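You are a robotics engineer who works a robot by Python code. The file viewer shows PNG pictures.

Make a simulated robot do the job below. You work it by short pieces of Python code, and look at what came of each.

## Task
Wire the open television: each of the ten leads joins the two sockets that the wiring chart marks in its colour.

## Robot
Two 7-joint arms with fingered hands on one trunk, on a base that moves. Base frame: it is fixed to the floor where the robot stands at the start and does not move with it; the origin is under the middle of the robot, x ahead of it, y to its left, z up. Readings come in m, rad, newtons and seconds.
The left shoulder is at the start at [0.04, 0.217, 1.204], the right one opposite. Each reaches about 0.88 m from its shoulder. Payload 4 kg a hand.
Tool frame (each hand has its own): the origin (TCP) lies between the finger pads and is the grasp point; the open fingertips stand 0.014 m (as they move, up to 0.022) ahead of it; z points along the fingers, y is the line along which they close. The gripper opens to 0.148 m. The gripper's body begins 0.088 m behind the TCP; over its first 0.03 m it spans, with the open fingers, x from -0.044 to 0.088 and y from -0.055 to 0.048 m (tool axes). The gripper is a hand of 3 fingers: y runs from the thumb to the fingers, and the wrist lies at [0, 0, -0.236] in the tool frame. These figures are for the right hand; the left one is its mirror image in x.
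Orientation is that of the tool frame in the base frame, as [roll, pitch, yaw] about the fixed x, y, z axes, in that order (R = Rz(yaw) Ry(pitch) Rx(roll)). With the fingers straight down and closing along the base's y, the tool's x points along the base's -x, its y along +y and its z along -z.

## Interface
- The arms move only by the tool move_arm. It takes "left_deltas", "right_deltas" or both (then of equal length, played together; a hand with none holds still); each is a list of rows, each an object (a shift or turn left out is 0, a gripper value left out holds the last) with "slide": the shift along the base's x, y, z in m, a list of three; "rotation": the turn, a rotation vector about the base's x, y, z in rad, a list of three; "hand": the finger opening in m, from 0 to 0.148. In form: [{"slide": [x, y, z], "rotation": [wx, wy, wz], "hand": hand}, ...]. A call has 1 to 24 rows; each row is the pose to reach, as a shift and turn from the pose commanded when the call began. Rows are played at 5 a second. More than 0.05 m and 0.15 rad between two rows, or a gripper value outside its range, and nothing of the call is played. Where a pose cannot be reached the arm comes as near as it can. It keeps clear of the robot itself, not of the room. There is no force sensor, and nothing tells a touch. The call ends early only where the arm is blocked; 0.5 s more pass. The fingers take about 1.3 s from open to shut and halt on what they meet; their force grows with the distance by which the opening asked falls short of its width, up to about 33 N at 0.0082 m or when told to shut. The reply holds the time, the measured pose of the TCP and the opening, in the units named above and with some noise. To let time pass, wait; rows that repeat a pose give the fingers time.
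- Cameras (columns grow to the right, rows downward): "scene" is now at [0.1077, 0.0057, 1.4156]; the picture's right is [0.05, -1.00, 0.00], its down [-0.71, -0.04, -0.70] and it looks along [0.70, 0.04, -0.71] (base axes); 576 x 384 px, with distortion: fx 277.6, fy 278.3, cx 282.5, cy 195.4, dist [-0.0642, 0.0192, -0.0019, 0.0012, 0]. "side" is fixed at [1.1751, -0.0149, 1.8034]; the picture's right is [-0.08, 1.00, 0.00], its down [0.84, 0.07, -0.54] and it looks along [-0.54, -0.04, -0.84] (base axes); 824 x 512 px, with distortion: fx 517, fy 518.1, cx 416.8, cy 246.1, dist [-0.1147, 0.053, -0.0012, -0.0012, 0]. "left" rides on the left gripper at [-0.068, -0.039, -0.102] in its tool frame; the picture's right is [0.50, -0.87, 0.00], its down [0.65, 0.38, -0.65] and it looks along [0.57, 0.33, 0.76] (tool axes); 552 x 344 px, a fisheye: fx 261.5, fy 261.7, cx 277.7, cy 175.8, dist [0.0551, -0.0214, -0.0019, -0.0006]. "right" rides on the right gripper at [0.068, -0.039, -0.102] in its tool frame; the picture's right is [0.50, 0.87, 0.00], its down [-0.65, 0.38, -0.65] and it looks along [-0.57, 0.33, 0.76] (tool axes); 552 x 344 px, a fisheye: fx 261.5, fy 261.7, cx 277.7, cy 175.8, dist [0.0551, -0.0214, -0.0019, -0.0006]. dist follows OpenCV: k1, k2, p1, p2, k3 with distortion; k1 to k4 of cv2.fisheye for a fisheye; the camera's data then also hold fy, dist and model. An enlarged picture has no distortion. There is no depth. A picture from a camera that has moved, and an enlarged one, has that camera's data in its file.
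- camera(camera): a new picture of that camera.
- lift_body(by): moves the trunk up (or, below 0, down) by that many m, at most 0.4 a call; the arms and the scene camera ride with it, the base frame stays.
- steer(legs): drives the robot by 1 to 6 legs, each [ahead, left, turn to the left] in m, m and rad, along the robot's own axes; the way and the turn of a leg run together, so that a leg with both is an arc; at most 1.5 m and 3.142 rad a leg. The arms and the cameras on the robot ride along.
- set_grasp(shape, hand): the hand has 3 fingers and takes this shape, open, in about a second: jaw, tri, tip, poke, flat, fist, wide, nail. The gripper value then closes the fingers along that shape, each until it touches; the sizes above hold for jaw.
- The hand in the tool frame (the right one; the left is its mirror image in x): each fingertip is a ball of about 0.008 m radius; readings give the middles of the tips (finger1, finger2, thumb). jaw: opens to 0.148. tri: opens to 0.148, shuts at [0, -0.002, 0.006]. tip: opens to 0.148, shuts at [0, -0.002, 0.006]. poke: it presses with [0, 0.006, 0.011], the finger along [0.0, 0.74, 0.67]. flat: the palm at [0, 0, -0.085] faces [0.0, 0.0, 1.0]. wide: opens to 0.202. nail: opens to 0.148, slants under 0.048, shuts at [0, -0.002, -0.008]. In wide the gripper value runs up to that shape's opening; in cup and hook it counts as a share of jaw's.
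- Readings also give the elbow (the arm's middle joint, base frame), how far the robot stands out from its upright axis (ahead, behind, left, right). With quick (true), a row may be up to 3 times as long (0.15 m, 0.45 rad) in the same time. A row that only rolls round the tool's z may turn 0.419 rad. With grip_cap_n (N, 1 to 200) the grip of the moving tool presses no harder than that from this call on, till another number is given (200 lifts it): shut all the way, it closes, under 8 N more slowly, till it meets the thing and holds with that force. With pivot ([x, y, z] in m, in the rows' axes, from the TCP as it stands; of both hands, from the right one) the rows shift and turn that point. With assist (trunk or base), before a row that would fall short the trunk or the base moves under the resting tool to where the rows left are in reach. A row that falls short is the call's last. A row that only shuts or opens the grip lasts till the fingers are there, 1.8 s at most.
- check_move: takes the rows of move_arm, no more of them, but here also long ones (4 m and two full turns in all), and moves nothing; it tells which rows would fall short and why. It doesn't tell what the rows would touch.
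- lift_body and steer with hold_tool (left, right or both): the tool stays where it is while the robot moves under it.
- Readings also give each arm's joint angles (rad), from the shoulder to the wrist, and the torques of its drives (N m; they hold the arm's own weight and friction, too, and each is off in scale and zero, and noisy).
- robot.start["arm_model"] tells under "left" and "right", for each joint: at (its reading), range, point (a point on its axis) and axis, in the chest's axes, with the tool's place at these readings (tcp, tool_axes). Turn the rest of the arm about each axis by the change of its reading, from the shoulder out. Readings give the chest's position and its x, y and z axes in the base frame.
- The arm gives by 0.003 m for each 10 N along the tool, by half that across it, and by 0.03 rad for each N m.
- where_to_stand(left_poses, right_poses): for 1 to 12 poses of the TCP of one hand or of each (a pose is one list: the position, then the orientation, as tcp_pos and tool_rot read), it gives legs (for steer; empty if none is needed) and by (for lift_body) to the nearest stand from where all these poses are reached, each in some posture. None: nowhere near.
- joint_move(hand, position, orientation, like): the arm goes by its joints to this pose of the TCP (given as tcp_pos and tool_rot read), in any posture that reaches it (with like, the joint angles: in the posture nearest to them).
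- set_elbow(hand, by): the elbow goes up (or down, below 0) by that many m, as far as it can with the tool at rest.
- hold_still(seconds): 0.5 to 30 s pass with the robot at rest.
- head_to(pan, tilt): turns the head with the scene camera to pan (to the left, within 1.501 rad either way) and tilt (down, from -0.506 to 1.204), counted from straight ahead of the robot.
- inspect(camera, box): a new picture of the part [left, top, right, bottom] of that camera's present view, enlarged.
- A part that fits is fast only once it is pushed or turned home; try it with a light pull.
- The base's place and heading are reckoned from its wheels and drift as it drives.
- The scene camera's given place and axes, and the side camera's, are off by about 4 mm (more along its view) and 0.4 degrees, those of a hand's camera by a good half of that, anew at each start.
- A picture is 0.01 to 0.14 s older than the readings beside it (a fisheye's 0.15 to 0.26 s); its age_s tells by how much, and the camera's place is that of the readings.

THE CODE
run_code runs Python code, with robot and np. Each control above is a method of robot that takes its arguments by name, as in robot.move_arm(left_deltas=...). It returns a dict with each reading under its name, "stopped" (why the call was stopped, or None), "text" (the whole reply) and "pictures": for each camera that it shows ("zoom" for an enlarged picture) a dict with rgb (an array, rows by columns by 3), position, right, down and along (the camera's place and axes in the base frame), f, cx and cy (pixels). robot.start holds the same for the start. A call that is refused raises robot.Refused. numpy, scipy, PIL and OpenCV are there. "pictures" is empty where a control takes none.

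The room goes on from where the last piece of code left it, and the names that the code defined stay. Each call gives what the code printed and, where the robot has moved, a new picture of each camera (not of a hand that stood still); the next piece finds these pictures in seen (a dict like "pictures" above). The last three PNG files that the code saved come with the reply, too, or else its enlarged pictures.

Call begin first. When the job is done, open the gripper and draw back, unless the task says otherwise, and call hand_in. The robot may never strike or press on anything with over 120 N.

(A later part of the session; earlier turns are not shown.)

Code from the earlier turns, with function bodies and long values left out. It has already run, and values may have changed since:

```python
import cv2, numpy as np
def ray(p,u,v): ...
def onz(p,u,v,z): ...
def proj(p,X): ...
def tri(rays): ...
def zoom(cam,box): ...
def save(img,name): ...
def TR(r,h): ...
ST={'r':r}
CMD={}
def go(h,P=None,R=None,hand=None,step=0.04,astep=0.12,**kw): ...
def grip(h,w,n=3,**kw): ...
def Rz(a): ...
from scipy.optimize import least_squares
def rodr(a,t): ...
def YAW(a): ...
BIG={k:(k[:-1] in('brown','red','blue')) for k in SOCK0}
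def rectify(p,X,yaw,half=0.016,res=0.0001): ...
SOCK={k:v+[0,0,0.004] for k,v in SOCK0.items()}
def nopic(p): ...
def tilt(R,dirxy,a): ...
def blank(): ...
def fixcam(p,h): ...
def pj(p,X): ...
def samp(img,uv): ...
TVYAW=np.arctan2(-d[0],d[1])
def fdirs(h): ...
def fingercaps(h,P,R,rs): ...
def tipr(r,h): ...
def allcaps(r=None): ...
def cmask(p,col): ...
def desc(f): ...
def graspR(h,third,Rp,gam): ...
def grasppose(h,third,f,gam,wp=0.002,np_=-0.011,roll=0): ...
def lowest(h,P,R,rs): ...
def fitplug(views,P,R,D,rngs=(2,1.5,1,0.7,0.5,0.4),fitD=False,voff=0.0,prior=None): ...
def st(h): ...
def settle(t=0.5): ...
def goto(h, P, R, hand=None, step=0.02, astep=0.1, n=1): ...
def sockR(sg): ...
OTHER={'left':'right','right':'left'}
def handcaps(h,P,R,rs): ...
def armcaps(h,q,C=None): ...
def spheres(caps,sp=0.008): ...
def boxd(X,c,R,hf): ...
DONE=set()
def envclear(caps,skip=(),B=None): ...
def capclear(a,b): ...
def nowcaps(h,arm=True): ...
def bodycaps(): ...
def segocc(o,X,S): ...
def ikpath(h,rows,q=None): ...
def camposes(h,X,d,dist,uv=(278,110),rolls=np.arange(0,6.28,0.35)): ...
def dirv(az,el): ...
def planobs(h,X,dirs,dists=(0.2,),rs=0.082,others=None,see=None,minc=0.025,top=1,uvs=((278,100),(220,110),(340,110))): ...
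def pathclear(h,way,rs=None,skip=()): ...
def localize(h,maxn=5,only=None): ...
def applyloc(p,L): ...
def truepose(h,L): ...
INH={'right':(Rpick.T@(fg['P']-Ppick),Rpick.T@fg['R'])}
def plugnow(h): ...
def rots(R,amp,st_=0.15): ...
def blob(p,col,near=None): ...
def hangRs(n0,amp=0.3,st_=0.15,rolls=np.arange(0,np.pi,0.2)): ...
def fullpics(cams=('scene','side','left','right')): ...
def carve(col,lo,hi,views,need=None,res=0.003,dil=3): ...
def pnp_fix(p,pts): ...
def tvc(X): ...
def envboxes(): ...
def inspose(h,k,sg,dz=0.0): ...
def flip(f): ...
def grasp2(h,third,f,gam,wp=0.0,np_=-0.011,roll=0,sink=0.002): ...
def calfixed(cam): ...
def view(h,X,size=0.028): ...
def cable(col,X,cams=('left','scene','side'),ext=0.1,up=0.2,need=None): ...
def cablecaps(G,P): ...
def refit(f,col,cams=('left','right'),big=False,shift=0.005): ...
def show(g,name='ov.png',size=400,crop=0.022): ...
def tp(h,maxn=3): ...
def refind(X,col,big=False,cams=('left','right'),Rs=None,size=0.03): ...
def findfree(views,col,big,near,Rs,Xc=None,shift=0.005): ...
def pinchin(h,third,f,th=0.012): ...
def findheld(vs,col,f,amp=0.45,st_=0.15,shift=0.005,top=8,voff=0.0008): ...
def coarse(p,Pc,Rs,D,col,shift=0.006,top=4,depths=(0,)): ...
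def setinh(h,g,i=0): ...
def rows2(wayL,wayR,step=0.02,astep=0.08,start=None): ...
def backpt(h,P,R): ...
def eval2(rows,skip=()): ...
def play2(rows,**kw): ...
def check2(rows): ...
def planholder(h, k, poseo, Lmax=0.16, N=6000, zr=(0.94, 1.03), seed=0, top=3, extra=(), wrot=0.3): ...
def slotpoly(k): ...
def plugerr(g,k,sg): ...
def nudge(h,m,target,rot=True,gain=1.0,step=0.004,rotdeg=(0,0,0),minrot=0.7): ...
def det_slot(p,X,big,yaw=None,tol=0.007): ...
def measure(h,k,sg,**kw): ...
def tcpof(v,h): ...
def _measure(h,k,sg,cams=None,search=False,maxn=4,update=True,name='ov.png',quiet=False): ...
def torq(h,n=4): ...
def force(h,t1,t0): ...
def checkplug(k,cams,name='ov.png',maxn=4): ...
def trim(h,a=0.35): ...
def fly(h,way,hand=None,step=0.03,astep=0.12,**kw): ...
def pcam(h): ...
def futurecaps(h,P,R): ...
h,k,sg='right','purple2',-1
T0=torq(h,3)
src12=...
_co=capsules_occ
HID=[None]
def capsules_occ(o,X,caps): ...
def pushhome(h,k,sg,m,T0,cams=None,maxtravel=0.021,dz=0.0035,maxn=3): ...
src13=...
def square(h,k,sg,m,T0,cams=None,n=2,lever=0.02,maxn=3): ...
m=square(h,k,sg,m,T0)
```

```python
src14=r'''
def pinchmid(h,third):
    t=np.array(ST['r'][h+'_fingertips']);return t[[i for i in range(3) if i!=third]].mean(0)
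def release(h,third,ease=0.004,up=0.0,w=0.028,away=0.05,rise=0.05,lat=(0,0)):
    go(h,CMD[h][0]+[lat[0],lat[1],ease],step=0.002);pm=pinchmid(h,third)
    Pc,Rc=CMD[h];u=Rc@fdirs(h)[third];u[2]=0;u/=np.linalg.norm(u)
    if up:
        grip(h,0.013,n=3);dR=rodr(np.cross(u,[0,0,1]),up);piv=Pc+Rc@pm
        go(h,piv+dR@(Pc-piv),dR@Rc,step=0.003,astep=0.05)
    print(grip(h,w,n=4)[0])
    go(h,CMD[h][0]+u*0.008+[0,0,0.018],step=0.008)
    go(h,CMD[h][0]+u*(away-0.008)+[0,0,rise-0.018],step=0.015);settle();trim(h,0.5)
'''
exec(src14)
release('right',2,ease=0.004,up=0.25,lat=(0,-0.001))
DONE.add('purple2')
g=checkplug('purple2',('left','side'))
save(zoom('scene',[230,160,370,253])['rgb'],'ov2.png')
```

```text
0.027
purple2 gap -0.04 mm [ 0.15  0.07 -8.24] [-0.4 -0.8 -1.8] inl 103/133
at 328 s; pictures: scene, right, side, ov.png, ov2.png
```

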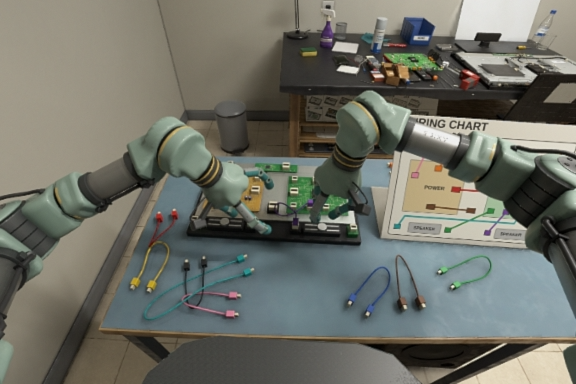

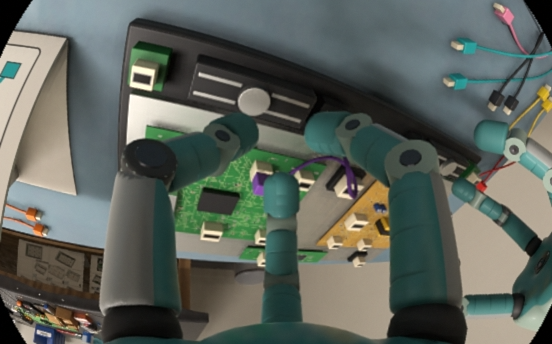

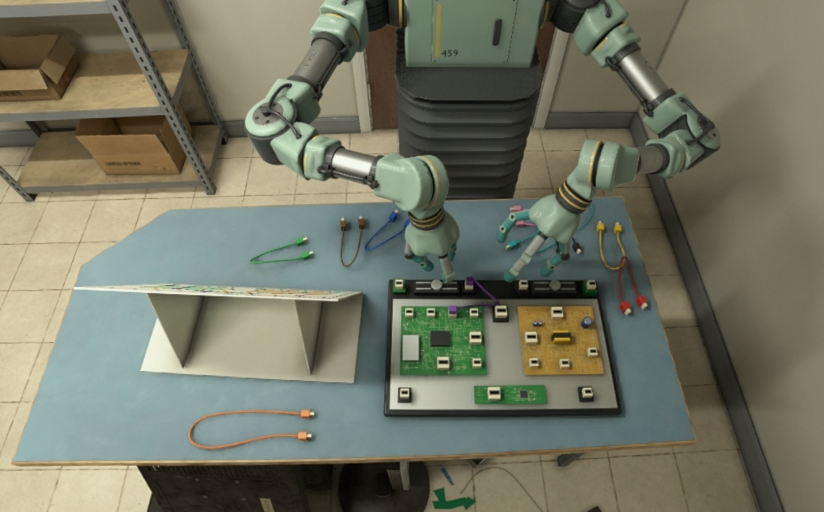

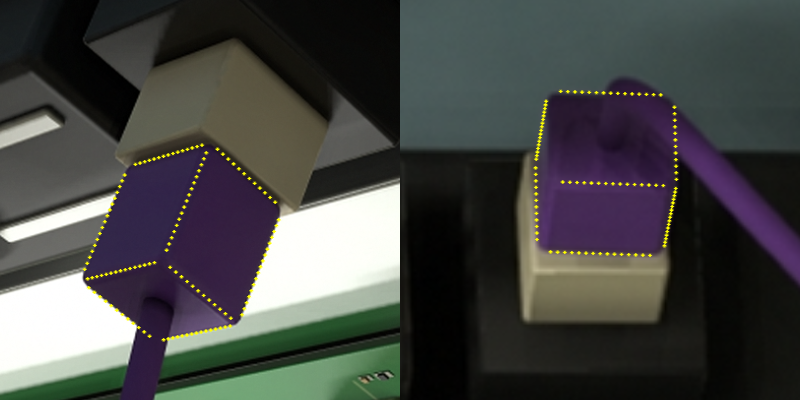

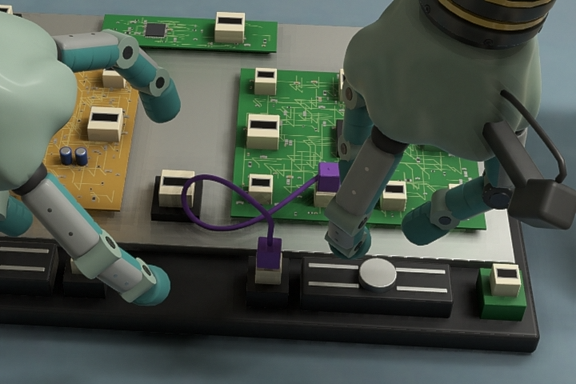

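```python
src15=r'''
def tvw(x,y,z):
    O=(SOCK['teal2']+SOCK['black2'])/2;O[2]=0;return O+Rz(TVYAW)@np.array([x,y,z])*1e-3
def tvc(X):
    O=(SOCK['teal2']+SOCK['black2'])/2;O[2]=0;return (np.array(X)-O)@Rz(TVYAW)*1e3
def patchimg(p,X,half):
    im=rectify(p,X,TVYAW,half,0.0001)[0];bad=((im[...,0]==0)&(im[...,1]==255)).any()
    g=np.log(im.astype(np.float32).mean(2)+15);return cv2.GaussianBlur(g,(0,0),1.5)-cv2.GaussianBlur(g,(0,0),10),bad
def matchpatch(p,X,ref,tol=0.005):
    g,_=patchimg(p,X,0.007+tol);c=cv2.matchTemplate(g,ref,cv2.TM_CCOEFF_NORMED);j,i=np.unravel_index(c.argmax(),c.shape)
    if not(0<i<c.shape[1]-1 and 0<j<c.shape[0]-1): return None
    di=0.5*(c[j,i-1]-c[j,i+1])/(c[j,i-1]-2*c[j,i]+c[j,i+1]);dj=0.5*(c[j-1,i]-c[j+1,i])/(c[j-1,i]-2*c[j,i]+c[j+1,i])
    W=X+Rz(TVYAW)@np.array([i+di-(c.shape[1]-1)/2,j+dj-(c.shape[0]-1)/2,0])*1e-4
    return dict(W=W,uv=proj(p,W),ncc=float(c[j,i]))
'''
exec(src15)
PC=[(88,-65),(86,-112),(88,-155),(92,-180),(140,-68),(147,-130),(176,-78),(176,-140),(176,-176),(115,-78),(140,-40),(90,-40),(58,56),(58,82),(60,150),(100,150),(140,75),(146,115),(177,86),(177,150),(120,175),(108,82),(177,178),(140,52),(222,8),(222,64),(222,-45)]
PV={c:[] for c in PC}
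def shoot(h):
    settle();L=localize(h,6);p=pcam(h);So=spheres(allcaps()+nowcaps(OTHER[h]));n=0
    for c in PC:
        X=tvw(*c,885);d=X-p['position'];dist=np.linalg.norm(d);u,v=proj(p,X)
        if dist>0.3 or -d[2]/dist<0.68 or not(70<u<482 and 30<v<290) or segocc(p['position'],X,So)<0.008: continue
        z=applyloc(fixcam(zoom(h,[u-30,v-30,u+30,v+30]),h),L);PV[c].append((float(-d[2]/dist),z));n+=1
    print(L['ks'],round(L['rms'],3),n)
fly('left',[(CMD['left'][0]+[-0.02,0.06,0.08],CMD['left'][1]),([0.56,0.3,1.08],YAW(2.4))])
fly('right',[([0.68,-0.02,1.0],YAW(0.2))],hand=0.148)
for P,R in [([0.80,0.0,1.0],tilt(YAW(0.2),(1,0),0.12)),([0.76,-0.02,1.0],YAW(1.6)),([0.74,0.03,1.0],YAW(3.0)),([0.82,0.1,1.0],tilt(YAW(0.0),(1,0.3),0.3)),([0.75,0.0,1.0],YAW(2.4))]:
    pc_=pathclear('right',[(np.array(P),R)])
    if not pc_['ik'] or pc_['env'][0]<0.015 or pc_['arm'][0]<0.0: print('skip',P,pc_);continue
    if fly('right',[(P,R)]): shoot('right')
print({c:len(v) for c,v in PV.items()});blank()
```

```text
['green1', 'blue1', 'red2', 'yellow2', 'orange2', 'blue2'] 0.037 11
['black1', 'teal1', 'blue1', 'black2', 'red2', 'yellow2'] 0.025 9
['green1', 'brown2', 'teal1', 'black1', 'brown1', 'black2'] 0.015 6
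['yellow2', 'red1', 'yellow1', 'blue2', 'brown1', 'orange1'] 0.02 7
['teal1', 'red2', 'black1', 'green1', 'brown2', 'black2'] 0.025 7
{(88, -65): 4, (86, -112): 4, (88, -155): 3, (92, -180): 2, (140, -68): 2, (147, -130): 2, (176, -78): 3, (176, -140): 1, (176, -176): 1, (115, -78): 3, (140, -40): 3, (90, -40): 4, (58, 56): 0, (58, 82): 1, (60, 150): 0, (100, 150): 0, (140, 75): 1, (146, 115): 0, (177, 86): 1, (177, 150): 0, (120, 175): 0, (108, 82): 0, (177, 178): 0, (140, 52): 1, (222, 8): 1, (222, 64): 1, (222, -45): 2}
at 357 s; pictures: scene, right, left, side, blank.png
```

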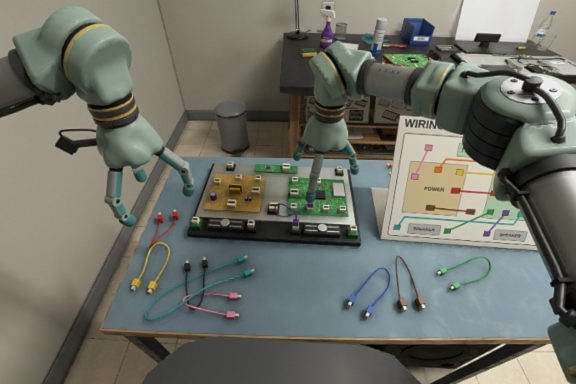

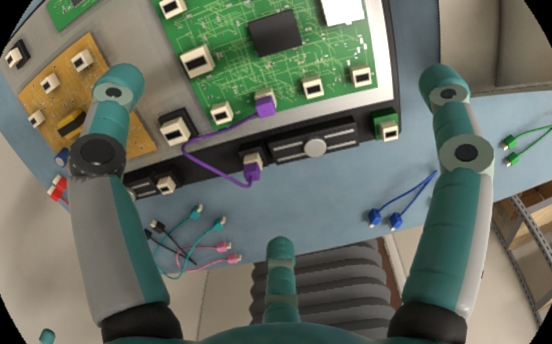

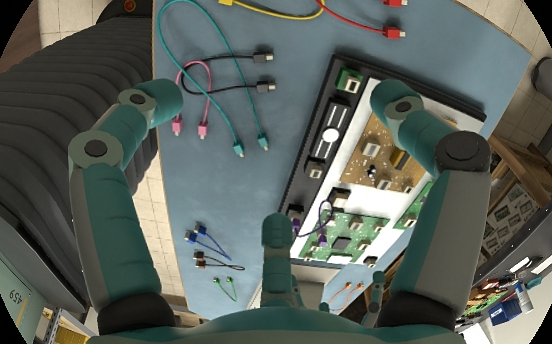

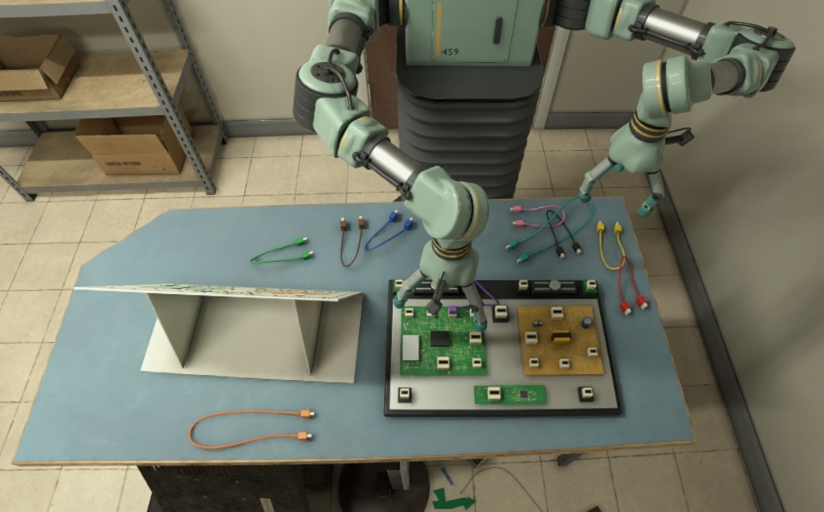

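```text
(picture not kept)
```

```python
vloop=[view('right',tvw(40,-40,930),0.08)]
fly('right',[([0.68,-0.04,1.04],YAW(1.5)),([0.52,-0.2,1.05],YAW(1.0))],hand=0.1)
for P,R in [([0.72,0.22,1.0],YAW(2.4)),([0.75,0.2,1.0],YAW(1.2)),([0.76,0.17,1.0],tilt(YAW(2.9),(1,0),0.15)),([0.73,0.25,1.0],YAW(1.6)),([0.72,0.13,1.0],YAW(0.5))]:
    pc_=pathclear('left',[(np.array(P),R)],rs=0.082)
    if not pc_['ik'] or pc_['env'][0]<0.015 or pc_['arm'][0]<0.0: print('skip',P,pc_);continue
    if fly('left',[(P,R)],hand=0.148): shoot('left')
vloop.append(view('left',tvw(40,-40,930),0.08))
PATCH={}
for c,vs in PV.items():
    if not vs: continue
    vs.sort(key=lambda a:-a[0]);X=tvw(*c,885);ref,bad=patchimg(vs[0][1],X,0.007);rays=[ray(vs[0][1],*proj(vs[0][1],X))];nc=[]
    for e,v in vs[1:]:
        b=matchpatch(v,X,ref);nc.append(round(b['ncc'],2) if b else 0)
        if b and b['ncc']>0.6: rays.append(ray(v,*b['uv']))
    if len(rays)>1:
        Y,er=tri(rays);print(c,nc,np.round(tvc(Y),2),np.round(np.array(er)*1000,2))
    else: print(c,nc,'single')
blank()
```

```text
['brown1', 'pink1', 'orange1', 'red1', 'yellow1', 'brown2'] 0.019 10
['yellow1', 'brown1', 'brown2', 'green2', 'green1'] 0.014 9
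['red1', 'brown2', 'orange1', 'yellow1', 'green1', 'yellow2'] 0.015 13
['orange1', 'brown1', 'teal2', 'yellow1', 'green2', 'brown2'] 0.02 8
['brown2', 'green1', 'brown1', 'green2', 'black1'] 0.013 7
(88, -65) [0.98, 0.9, 0.97, 0.98, 0.84] [ 87.54 -65.15 883.21] [0.05 0.01 0.06 0.02 0.04 0.02]
(86, -112) [0.98, 0.9, 0.99, 0.72] [  86.32 -111.65  883.37] [0.07 0.05 0.07 0.05 0.1 ]
(88, -155) [0.96, 0.82, 0.7] [  87.71 -154.64  883.33] [0.04 0.02 0.03 0.03]
(92, -180) [0.97] [  91.56 -180.4   883.38] [0.02 0.02]
(140, -68) [0.98] [140.79 -67.16 883.15] [0.01 0.01]
(147, -130) [0.98] [ 147.25 -129.38  883.13] [0.02 0.02]
(176, -78) [0.95, 0.97] [176.5  -76.95 883.15] [0.01 0.01 0.  ]
(176, -140) [] single
(176, -176) [] single
(115, -78) [0.99, 0.98, 0.95] [114.7  -77.58 883.15] [0.02 0.01 0.02 0.01]
(140, -40) [0.97, 0.99, 0.69] [139.96 -39.26 883.21] [0.05 0.01 0.03 0.04]
(90, -40) [0.93, 0.99, 0.97, 0.98, 0.81, 0.77] [ 89.57 -39.96 883.24] [0.06 0.02 0.08 0.03 0.05 0.06 0.05]
(58, 56) [0.78, 0.93, 0.97, 0.97] [ 58.2   55.43 883.26] [0.05 0.08 0.01 0.03 0.03]
(58, 82) [0.53, 0.87, 0.6, 0.97] [ 57.4   82.49 883.32] [0.01 0.01 0.04 0.04]
(60, 150) [0.98, 0.88] [ 60.14 149.63 883.13] [0.05 0.05 0.02]
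(100, 150) [0.73, 0.86] [ 99.57 150.16 883.19] [0.04 0.02 0.03]
(140, 75) [0.77, 0.94, 0.92, 0.67] [139.93  74.58 883.31] [0.06 0.05 0.03 0.03 0.04]
(146, 115) [0.8, 0.95] [146.27 114.18 883.14] [0.01 0.04 0.04]
(177, 86) [0.55, 0.93] [178.29  85.7  883.14] [0. 0.]
(177, 150) [] single
(120, 175) [] single
(108, 82) [0.89, 0.92, 0.61] [107.6   81.54 883.23] [0.04 0.05 0.01 0.08]
(177, 178) [0.93] [178.24 177.91 882.81] [0.06 0.06]
(140, 52) [0.85, 0.64, 0.96, 0.94] [139.94  51.31 883.26] [0.07 0.05 0.05 0.03 0.01]
(222, 8) [] single
(222, 64) [0.93] [223.51  63.55 883.33] [0.01 0.01]
(222, -45) [0.52, 0.98] [223.54 -44.9  883.2 ] [0.01 0.01]
at 379 s; pictures: scene, right, left, side, blank.png
```

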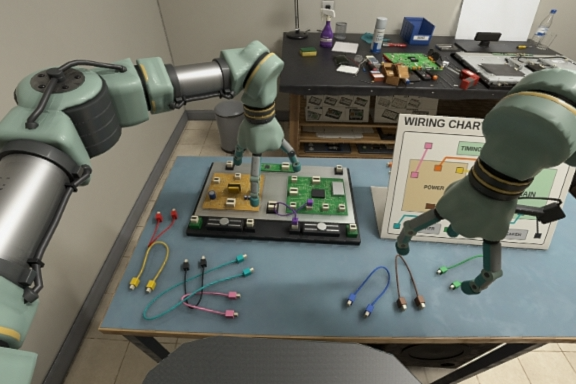

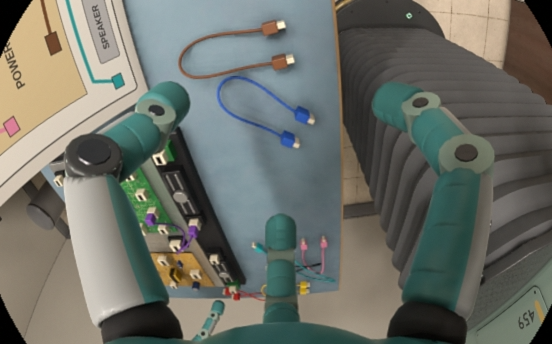

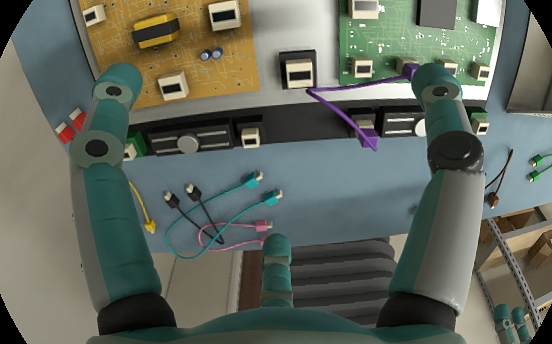

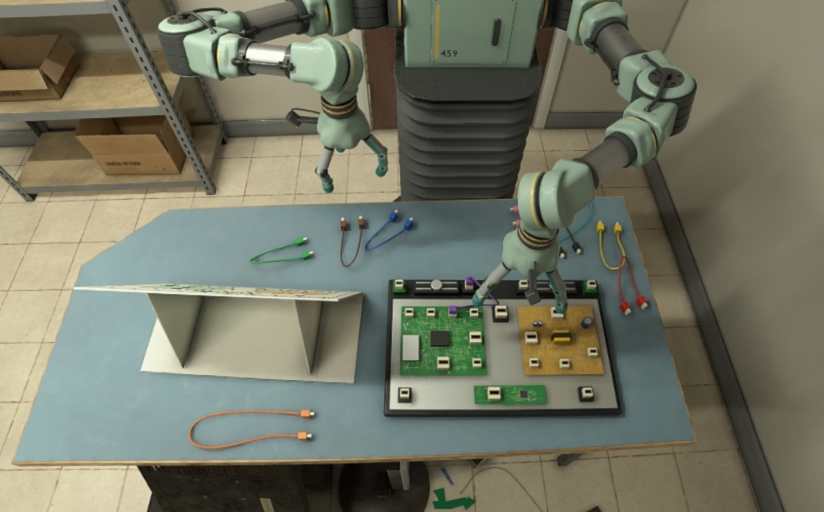

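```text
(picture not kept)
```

```python
for c,vs in PV.items():
    if vs and c!=(177,178): PATCH[c]=patchimg(vs[0][1],tvw(*c,883.2),0.007)[0]
src16=r'''
def localize(h,maxn=5,only=None,tol=0.005):
    p=pcam(h);So=spheres([c for hh in('left','right') for c in (fingercaps(hh,*TR(ST['r'],hh),tipr(ST['r'],hh)) if hh==h else nowcaps(hh))]);c=[]
    for k in list(SOCK)+list(PATCH):
        if k in DONE: continue
        sk=isinstance(k,str);X=SOCK[k] if sk else tvw(*k,883.2)
        d=X-p['position'];dist=np.linalg.norm(d);u,v=proj(p,X)
        if dist>0.42 or -d[2]/dist<(0.33 if sk else 0.42) or d@p['along']<0.45*dist or not(35<u<517 and 15<v<300): continue
        if segocc(p['position'],X,So)<(0.003 if sk else 0.006): continue
        c.append([dist*(1 if sk else 1.35),k,u,v,X])
    ob=[];tries=0
    while c and len(ob)<maxn and tries<maxn+6:
        c.sort(key=lambda a:a[0]-(1.2*min(0.07,min(np.linalg.norm(a[4]-o[3]) for o in ob)) if ob else 0));_,k,u,v,X=c.pop(0);tries+=1
        u=np.clip(u,30,522);v=np.clip(v,30,314);z=fixcam(zoom(h,[u-30,v-30,u+30,v+30]),h)
        if isinstance(k,str): b=det_slot(z,X,BIG[k],tol=tol+0.002)
        else:
            b=matchpatch(z,X,PATCH[k],tol);b=b if b and b['ncc']>0.68 else None
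        if b: ob.append((k,nopic(z),b['uv'],X))
    Pt=TR(ST['r'],h)[0]
    def res(x):
        dR=cv2.Rodrigues(x[3:])[0];o=[]
        for k,z,uv,X in ob:
            X=dR.T@(X-Pt-x[:3])+Pt;o+=list((pj(z,X)-uv)/z['f']*((X-z['position'])@z['along'])/0.00004)
        return np.r_[o,x[:3]/(tol/4),x[3:]/(tol*0.35)]
    s=least_squares(res,np.zeros(6),x_scale=0.001,loss='soft_l1',f_scale=3)
    return dict(t=s.x[:3],dR=cv2.Rodrigues(s.x[3:])[0],c=Pt,ks=[o[0] for o in ob],rms=float(np.sqrt(np.mean(s.fun[:-6]**2))*0.04) if ob else -1,x=s.x)
def thin(G,d=0.008):
    out=[]
    while len(G):
        k=np.linalg.norm(G-G[0],axis=1)<d;out.append(G[k].mean(0));G=G[~k]
    return np.array(out)
'''
exec(src16)
L=localize('left',6);print(L['ks'],L['rms'],L['x']*1000)
vs=vloop+[view('side',tvw(40,-40,930),0.08),view('scene',tvw(40,-40,930),0.08)]
G=carve('purple',tvw(40,-40,930)-[0.09,0.09,0.03],tvw(40,-40,930)+[0.09,0.09,0.08],vs,need=3,dil=5,res=0.002)
CAB={'purple':thin(G)}
print(np.round(tvc(CAB['purple'])).astype(int).tolist())
ps=fixcam(robot.camera(camera='side')['pictures']['side'],'side')
PL={'greenA':((301,241),(266,251)),'greenB':((306,255),(270,262)),'brownA':((344,226),(343,250)),'brownB':((361,224),(359,245)),'blueA':((394,216),(378,232)),'blueB':((409,224),(388,240)),
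'pinkA':((517,209),(535,207)),'pinkB':((519,223),(540,225)),'tealA':((513,244),(530,236)),'tealB':((523,258),(545,248)),'blackA':((559,251),(554,232)),'blackB':((576,247),(566,228)),
'yellowA':((601,228),(601,245)),'yellowB':((618,228),(619,243)),'redA':((625,308),(621,285)),'redB':((641,302),(633,282)),'orangeA':((306,413),(280,412)),'orangeB':((303,436),(280,437))}
PP={}
for k,(a,b) in PL.items():
    A=onz(ps,*a,0.86);Bq=onz(ps,*b,0.86);PP[k]=(A,np.arctan2(*(A-Bq)[1::-1]));print(k,A,round(np.degrees(PP[k][1])))
blank()
```

```text
['red1', 'brown2', 'brown1', 'green1', 'green2', 'pink1'] 0.013929951593522517 [-0.0088  0.0129 -0.024  -0.3616  0.5453 -0.1893]
[[58, -94, 904], [61, -95, 912], [66, -95, 903], [68, -95, 909], [71, -92, 903], [63, -90, 915], [57, -87, 902], [60, -87, 908], [65, -87, 902], [67, -87, 909], [71, -86, 903], [71, -87, 911], [63, -82, 913], [58, -79, 903], [65, -82, 900], [65, -78, 919], [60, -76, 909], [68, -74, 927], [63, -72, 915], [56, -70, 902], [58, -68, 908], [65, -68, 923], [70, -69, 934], [73, -66, 941], [-3, -59, 907], [3, -60, 902], [6, -59, 909], [15, -61, 931], [19, -61, 925], [61, -64, 915], [-8, -57, 901], [0, -57, 916], [54, -62, 902], [66, -62, 928], [8, -56, 916], [8, -56, 933], [9, -56, 905], [57, -60, 909], [71, -60, 937], [75, -61, 947], [3, -54, 924], [11, -54, 926], [14, -54, 914], [16, -54, 921], [62, -58, 920], [79, -59, 955], [-6, -52, 905], [0, -52, 902], [1, -52, 909], [6, -51, 902], [-2, -51, 916], [8, -50, 930], [7, -50, 909], [53, -54, 902], [58, -54, 913], [66, -55, 929], [82, -57, 962], [5, -49, 918], [10, -48, 923], [15, -49, 933], [55, -51, 907], [71, -55, 939], [74, -56, 947], [-4, -47, 902], [15, -48, 917], [16, -46, 925], [62, -52, 921], [78, -55, 953], [0, -47, 904], [5, -47, 901], [22, -45, 934], [9, -44,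 923], [16, -43, 927], [52, -49, 901], [11, -41, 917], [21, -39, 925], [26, -40, 932], [14, -37, 911], [33, -41, 940], [50, -37, 901], [18, -36, 918], [28, -34, 926], [76, -38, 956], [60, -33, 922], [69, -33, 941], [72, -36, 948], [33, -29, 926], [52, -30, 902], [54, -30, 910], [57, -27, 916], [64, -28, 932], [37, -24, 922], [61, -24, 924], [41, -20, 924], [51, -22, 903], [54, -22, 909], [57, -20, 917], [65, -24, 934], [37, -18, 914], [40, -17, 919], [46, -17, 926], [44, -14, 918], [62, -20, 926], [51, -14, 903], [54, -14, 909], [43, -10, 912], [48, -11, 920], [57, -11, 917], [47, -8, 915], [47, -5, 908], [50, -5, 902], [53, -6, 909], [40, -3, 901], [47, 0, 902], [51, -1, 905]]
greenA [ 0.5754 -0.3215  0.86  ] 114
greenB [ 0.6102 -0.3033  0.86  ] 108
brownA [ 0.5279 -0.233   0.86  ] -173
brownB [ 0.5194 -0.1957  0.86  ] -176
blueA [ 0.4915 -0.1243  0.86  ] 146
blueB [ 0.5108 -0.0885  0.86  ] 138
pinkA [0.4487 0.1546 0.86  ] -77
pinkB [0.4879 0.1581 0.86  ] -92
tealA [0.5456 0.1433 0.86  ] -58
tealB [0.58   0.1643 0.86  ] -59
blackA [0.5558 0.2441 0.86  ] 9
blackB [0.5423 0.2827 0.86  ] 20
yellowA [0.4861 0.3449 0.86  ] 173
yellowB [0.4828 0.3845 0.86  ] 176
redA [0.6847 0.3733 0.86  ] 2
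redB [0.6684 0.4094 0.86  ] 13
orangeA [ 0.9456 -0.2385  0.86  ] 93
orangeB [ 0.987  -0.2362  0.86  ] 98
at 379 s; pictures: blank.png
```

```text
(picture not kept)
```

```python
fly('left',[([0.68,0.16,1.0],YAW(1.7))],hand=0.1);settle()
vs=[vloop[0],vloop[1],view('left',tvw(40,-40,925),0.07),view('side',tvw(40,-40,930),0.08),view('scene',tvw(40,-40,930),0.08)]
G=carve('purple',tvw(40,-40,930)-[0.09,0.09,0.03],tvw(40,-40,930)+[0.09,0.09,0.08],vs,need=4,dil=5,res=0.0015)
CAB={'purple':thin(G)}
print(np.round(tvc(CAB['purple'])).astype(int).tolist())
save(np.hstack([cv2.resize(v['rgb'],(int(v['rgb'].shape[1]*380/v['rgb'].shape[0]),380)) for v in (vs[0],vs[2],vs[3])]),'ov.png')
```

```text
[[60, -94, 903], [61, -94, 910], [67, -94, 905], [66, -91, 911], [69, -90, 902], [62, -87, 913], [58, -87, 902], [61, -86, 907], [65, -86, 902], [67, -86, 908], [65, -81, 916], [61, -79, 910], [58, -79, 902], [65, -76, 919], [59, -73, 907], [67, -73, 926], [55, -70, 901], [61, -69, 914], [65, -68, 922], [67, -66, 928], [56, -65, 906], [-4, -59, 903], [-3, -59, 910], [1, -58, 916], [4, -59, 904], [7, -57, 911], [60, -63, 915], [53, -59, 902], [63, -60, 923], [6, -55, 920], [9, -55, 905], [66, -59, 929], [-7, -53, 903], [4, -54, 927], [13, -55, 915], [-2, -52, 911], [0, -52, 902], [1, -50, 918], [11, -52, 925], [54, -56, 906], [4, -50, 908], [9, -50, 931], [16, -52, 920], [6, -49, 901], [57, -56, 913], [64, -54, 926], [66, -53, 932], [4, -48, 917], [51, -51, 902], [-3, -47, 905], [7, -46, 924], [15, -46, 929], [53, -50, 907], [65, -49, 931], [9, -42, 919], [20, -41, 928], [50, -40, 900], [23, -39, 930], [26, -36, 926], [10, -38, 914], [29, -32, 928], [51, -33, 902], [32, -30, 924], [35, -27, 926], [52, -27, 906], [38, -23, 922], [39, -20, 924], [53, -19, 908], [43, -17, 919], [46, -17,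 925], [53, -11, 909], [43, -10, 912], [45, -11, 919], [49, -8, 902], [47, -7, 913], [45, -3, 905], [50, -4, 906], [48, -1, 901], [48, -2, 910]]
at 382 s; pictures: scene, left, side, ov.png
```

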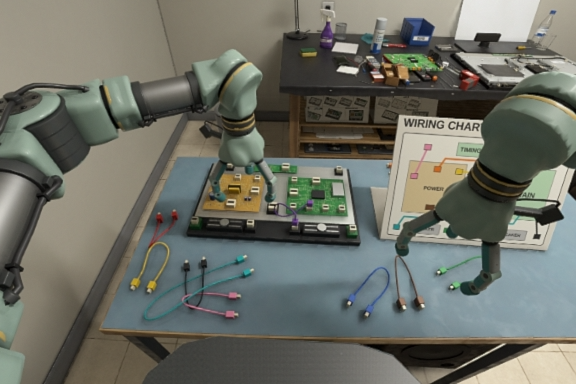

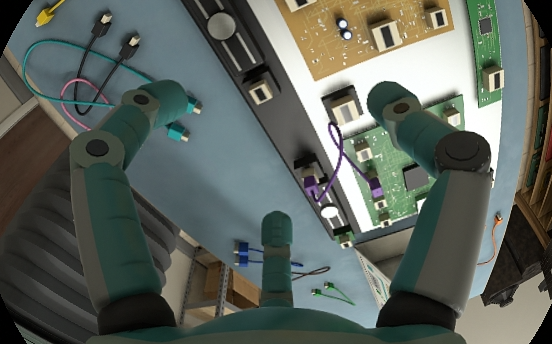

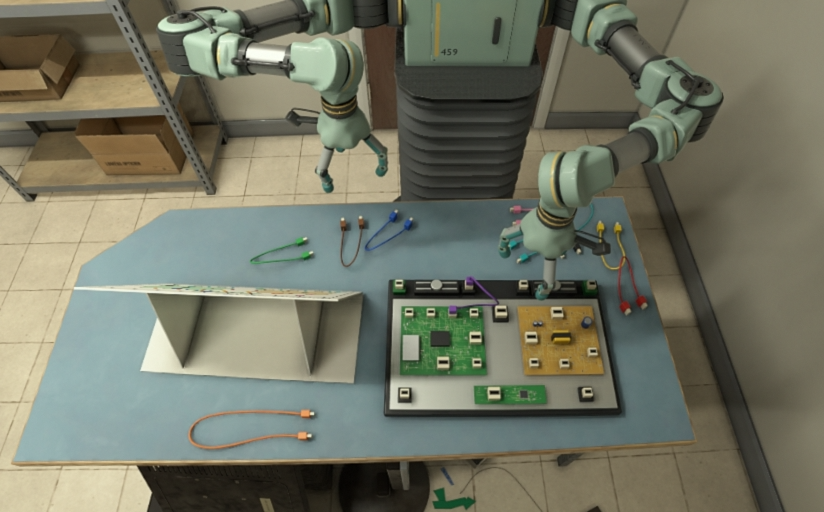

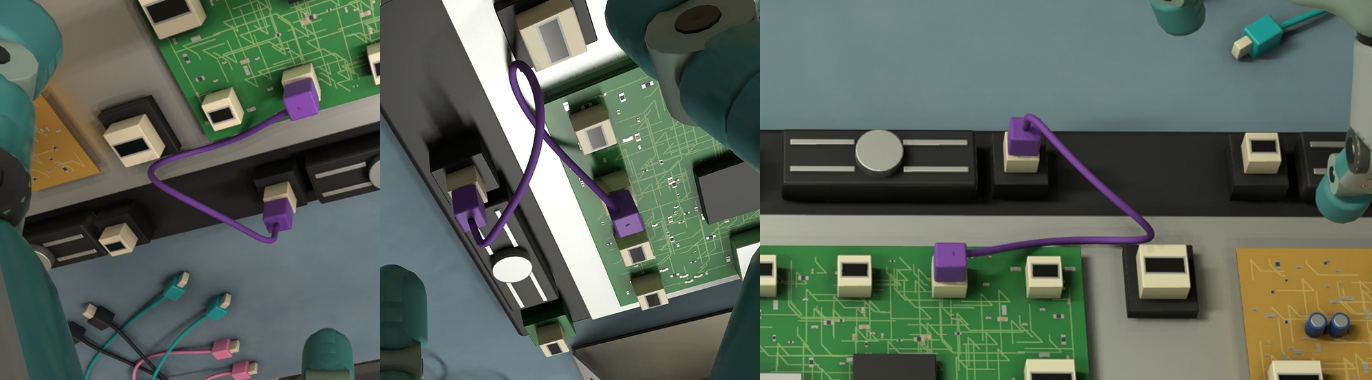

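```python
Xg=tvw(38.5,-21,923)
# strand azimuth ~ 55 deg in the base frame; put one finger square to it
R=YAW(np.radians(55+120))
print([np.round(np.degrees(np.arctan2(*(R@d)[1::-1]))) for d in fdirs('left')])
P=Xg+[0,0,0.005]
print(pathclear('left',[(P+[0,0,0.05],R),(P,R)],rs=0.018))
fly('left',[(P+[0,0,0.06],R)],hand=0.022);fly('left',[(P,R)],step=0.01);settle()
v0=view('left',Xg,0.04)
print(grip('left',0.0,n=3,grip_cap_n=4));v1=view('left',Xg,0.04)
save(np.hstack([v0['rgb'],v1['rgb']]),'ov.png')
```

```text
[np.float64(-155.0), np.float64(-35.0), np.float64(85.0)]
{'ik': True, 'env': (0.0155, 'plug_purple2'), 'other': 0.2179, 'arm': (0.1984, 'plug_purple2'), 'q': array([ 1.41,  0.17, -1.44,  1.21, -2.4 ,  1.97,  1.78])}
(0.0, array([[-0.0075,  0.0031,  0.0082],
       [ 0.0079,  0.0033,  0.009 ],
       [ 0.001 , -0.0072,  0.0075]]))
at 390 s; pictures: scene, left, side, ov.png
```

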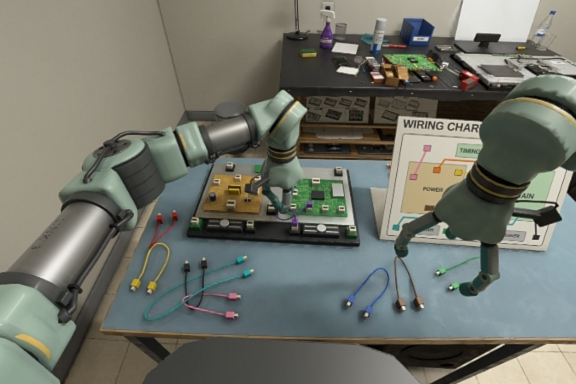

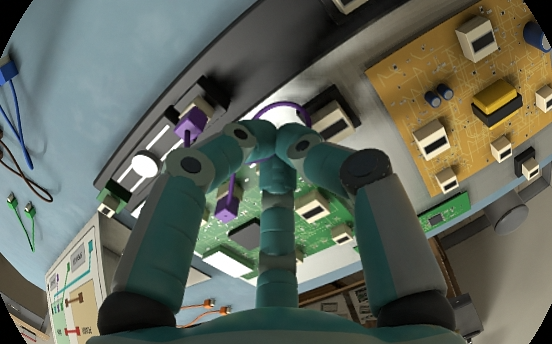

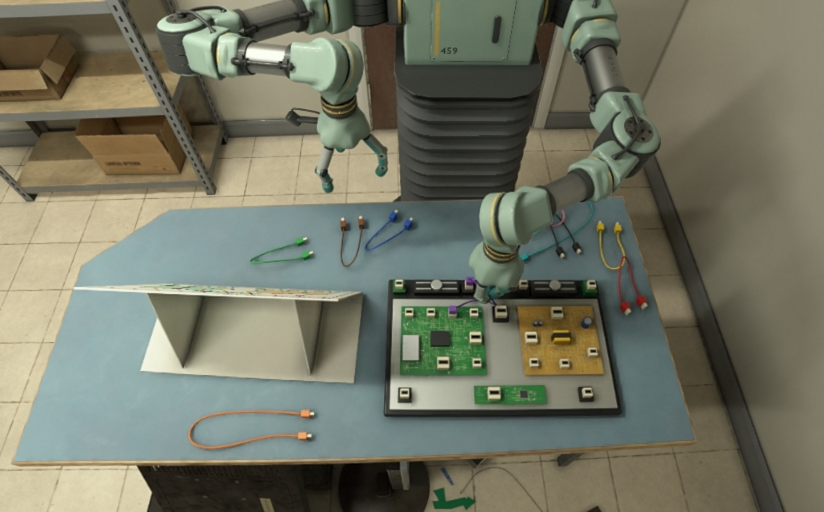

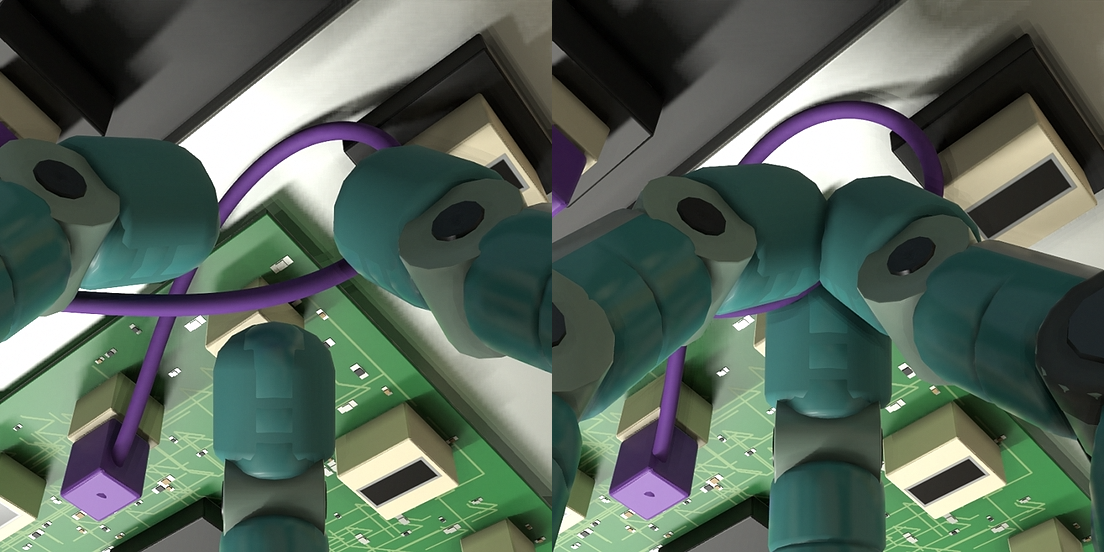

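```python
R=CMD['left'][1]
way=[(tvw(28,-33,953),Rz(-0.3)@R),(tvw(10,-60,970),Rz(-0.9)@R),(tvw(-14,-86,955),Rz(-1.8)@R)]
print(pathclear('left',way))
ims=[]
for w in way:
    go('left',*w,step=0.008,astep=0.1);settle();ims.append(cv2.resize(view('side',tvw(20,-60,930),0.09)['rgb'],(550,341)))
save(np.hstack(ims),'ov.png')
```

```text
{'ik': True, 'env': (0.0236, 'plug_purple2'), 'other': 0.1376, 'arm': (0.1953, 'chart'), 'q': array([ 1.57,  0.09, -1.64,  1.36, -2.13,  1.81,  0.3 ])}
at 397 s; pictures: scene, left, side, ov.png
```

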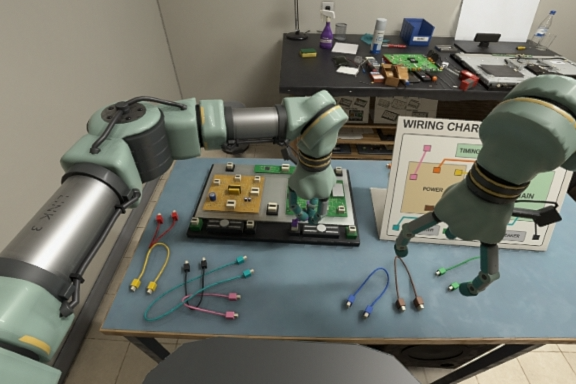

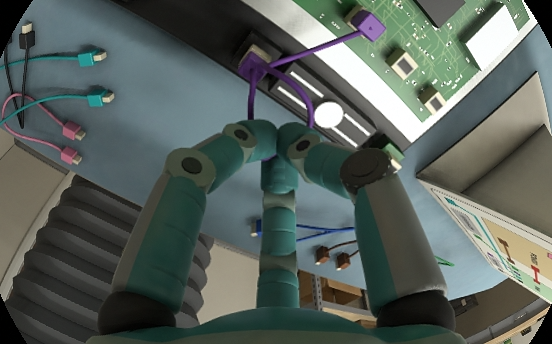

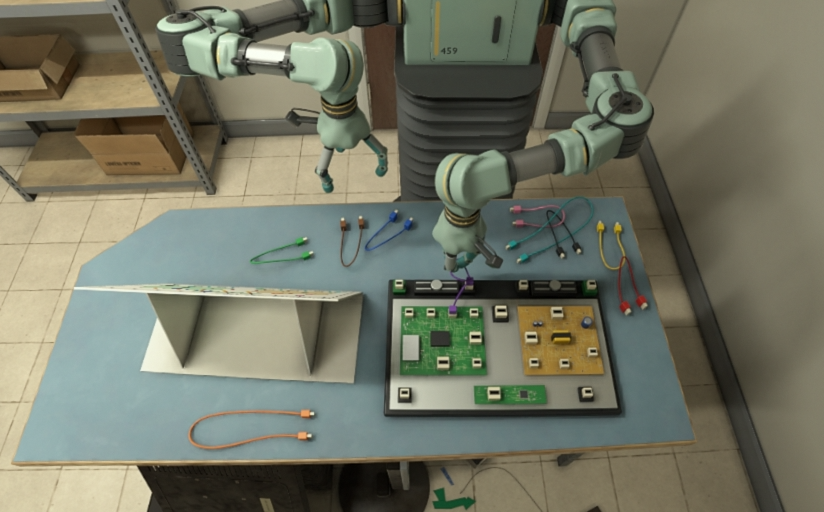

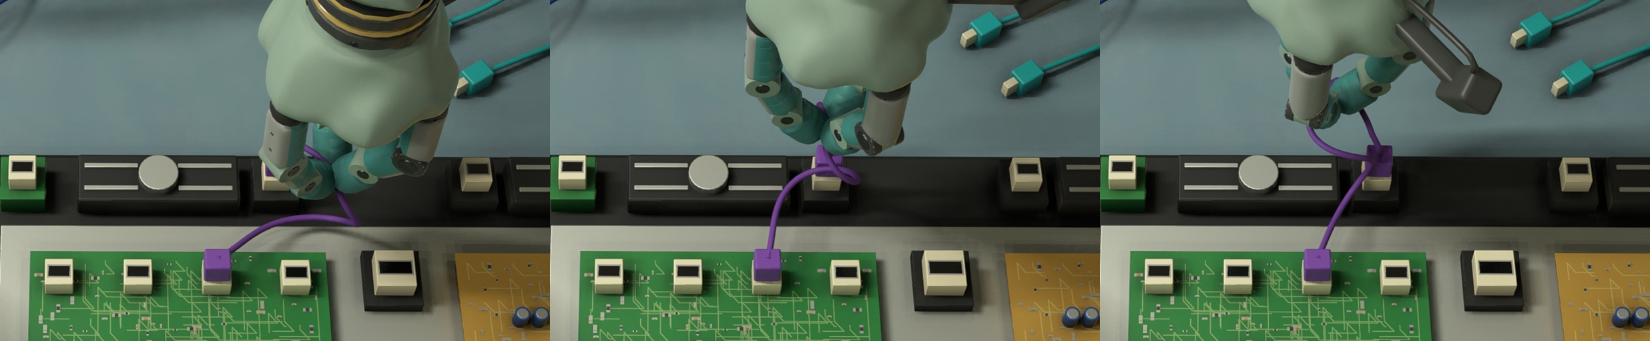

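```python
go('left',tvw(-20,-98,945),Rz(-0.3)@CMD['left'][1],step=0.006)
grip('left',0.04,n=5,grip_cap_n=10)
go('left',CMD['left'][0]+[0,0,0.05],step=0.012);settle(1.0)
v=view('left',tvw(15,-75,920),0.07)
g=checkplug('purple2',('left','side'),name=None);g=checkplug('purple1',('left','side'),name=None)
save(np.hstack([v['rgb'],cv2.resize(view('scene',tvw(15,-75,920),0.07)['rgb'],(828,552))]),'ov.png')
```

```text
purple2 gap 0.56 mm [-0.04  0.09 -7.64] [ 0.4  1.  -2. ] inl 100/121
outside view left 310.65928001182965 -18.825641289855326
purple1 gap 0.09 mm [-0.04  0.03 -8.1 ] [ 1.4  0.3 -0.7] inl 55/67
at 402 s; pictures: scene, left, side, ov.png
```

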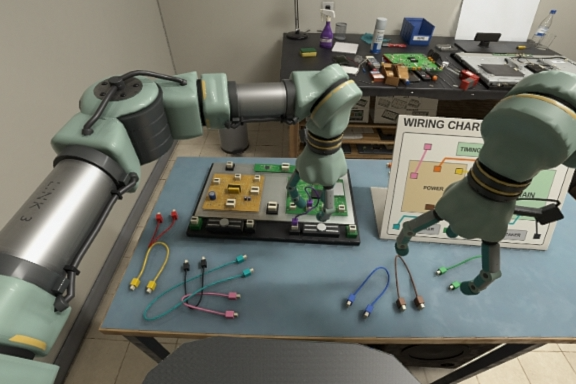

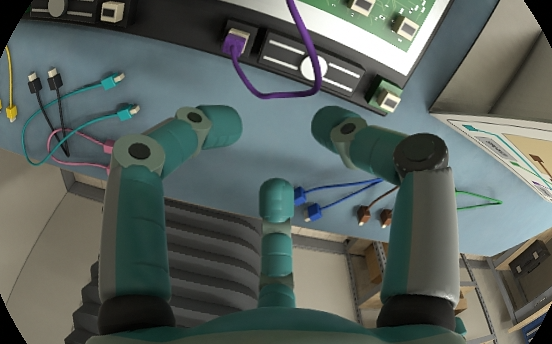

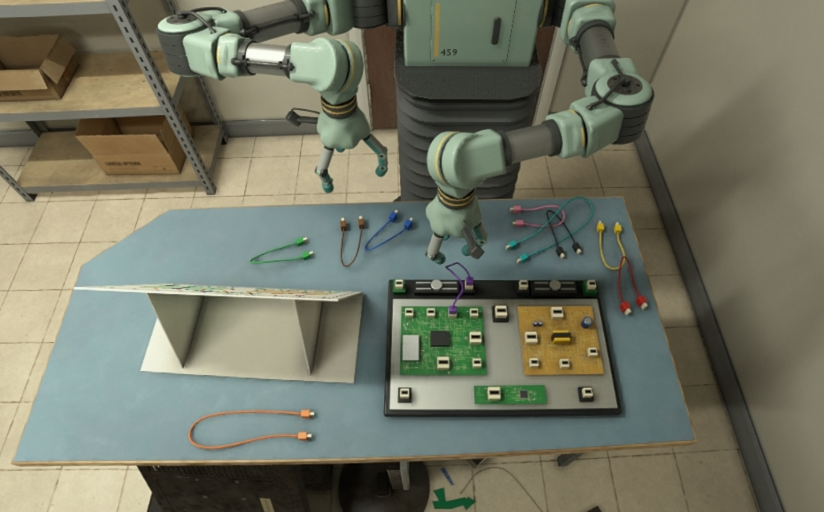

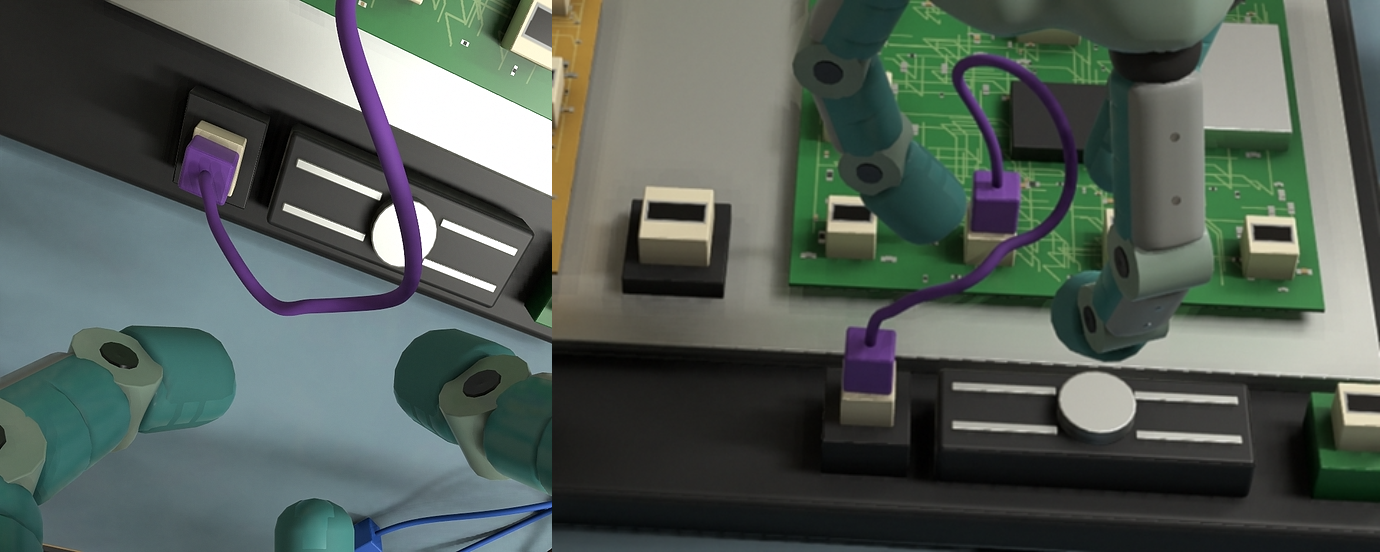

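```python
fly('left',[([0.62,0.08,1.05],YAW(1.2)),([0.56,0.28,0.99],YAW(1.6))],hand=0.148);settle()
vt=view('left',np.array([0.5,0.25,0.86]),0.085);vy=view('side',np.array([0.58,0.37,0.86]),0.11)
save(vt['rgb'],'ov.png');save(vy['rgb'],'ov2.png')
import heapq
def geolen(col,A,Bq,size=0.16,ctr=None):
    v=view('side',(A+Bq)/2 if ctr is None else ctr,size);g=np.arange(-0.28,0.28,0.001);c=(A+Bq)/2
    X=np.stack(np.meshgrid(c[0]+g,c[1]+g,[0.862],indexing='ij'),-1)[:,:,0];m=samp(cv2.dilate(cmask(v,col),np.ones((3,3))),pj(v,X))>0.5
    from scipy.sparse import lil_matrix;from scipy.sparse.csgraph import dijkstra;from scipy.spatial import cKDTree
    pts=X[m][:,:2];T=cKDTree(pts);M=T.sparse_distance_matrix(T,0.012).tocsr();M.data=np.where(M.data>0.0046,M.data*1.3,M.data)
    a=T.query(A[:2])[1];b=T.query(Bq[:2])[1];return dijkstra(M,indices=a)[b]
for col in ['green','brown','blue','pink','teal','yellow','red','orange','black']:
    (A,ya),(Bq,yb)=PP[col+'A'],PP[col+'B'];n=np.array([np.cos(ya),np.sin(ya),0])
    print(col,round(geolen(col,A,Bq,0.2,(A+Bq)/2-n*0.06)-0.016,3))
```

```text
green 0.2
brown inf
blue 0.197
pink 0.227
teal 0.467
yellow inf
red 0.209
orange 0.424
black 0.126
at 406 s; pictures: scene, left, side, ov.png, ov2.png
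```

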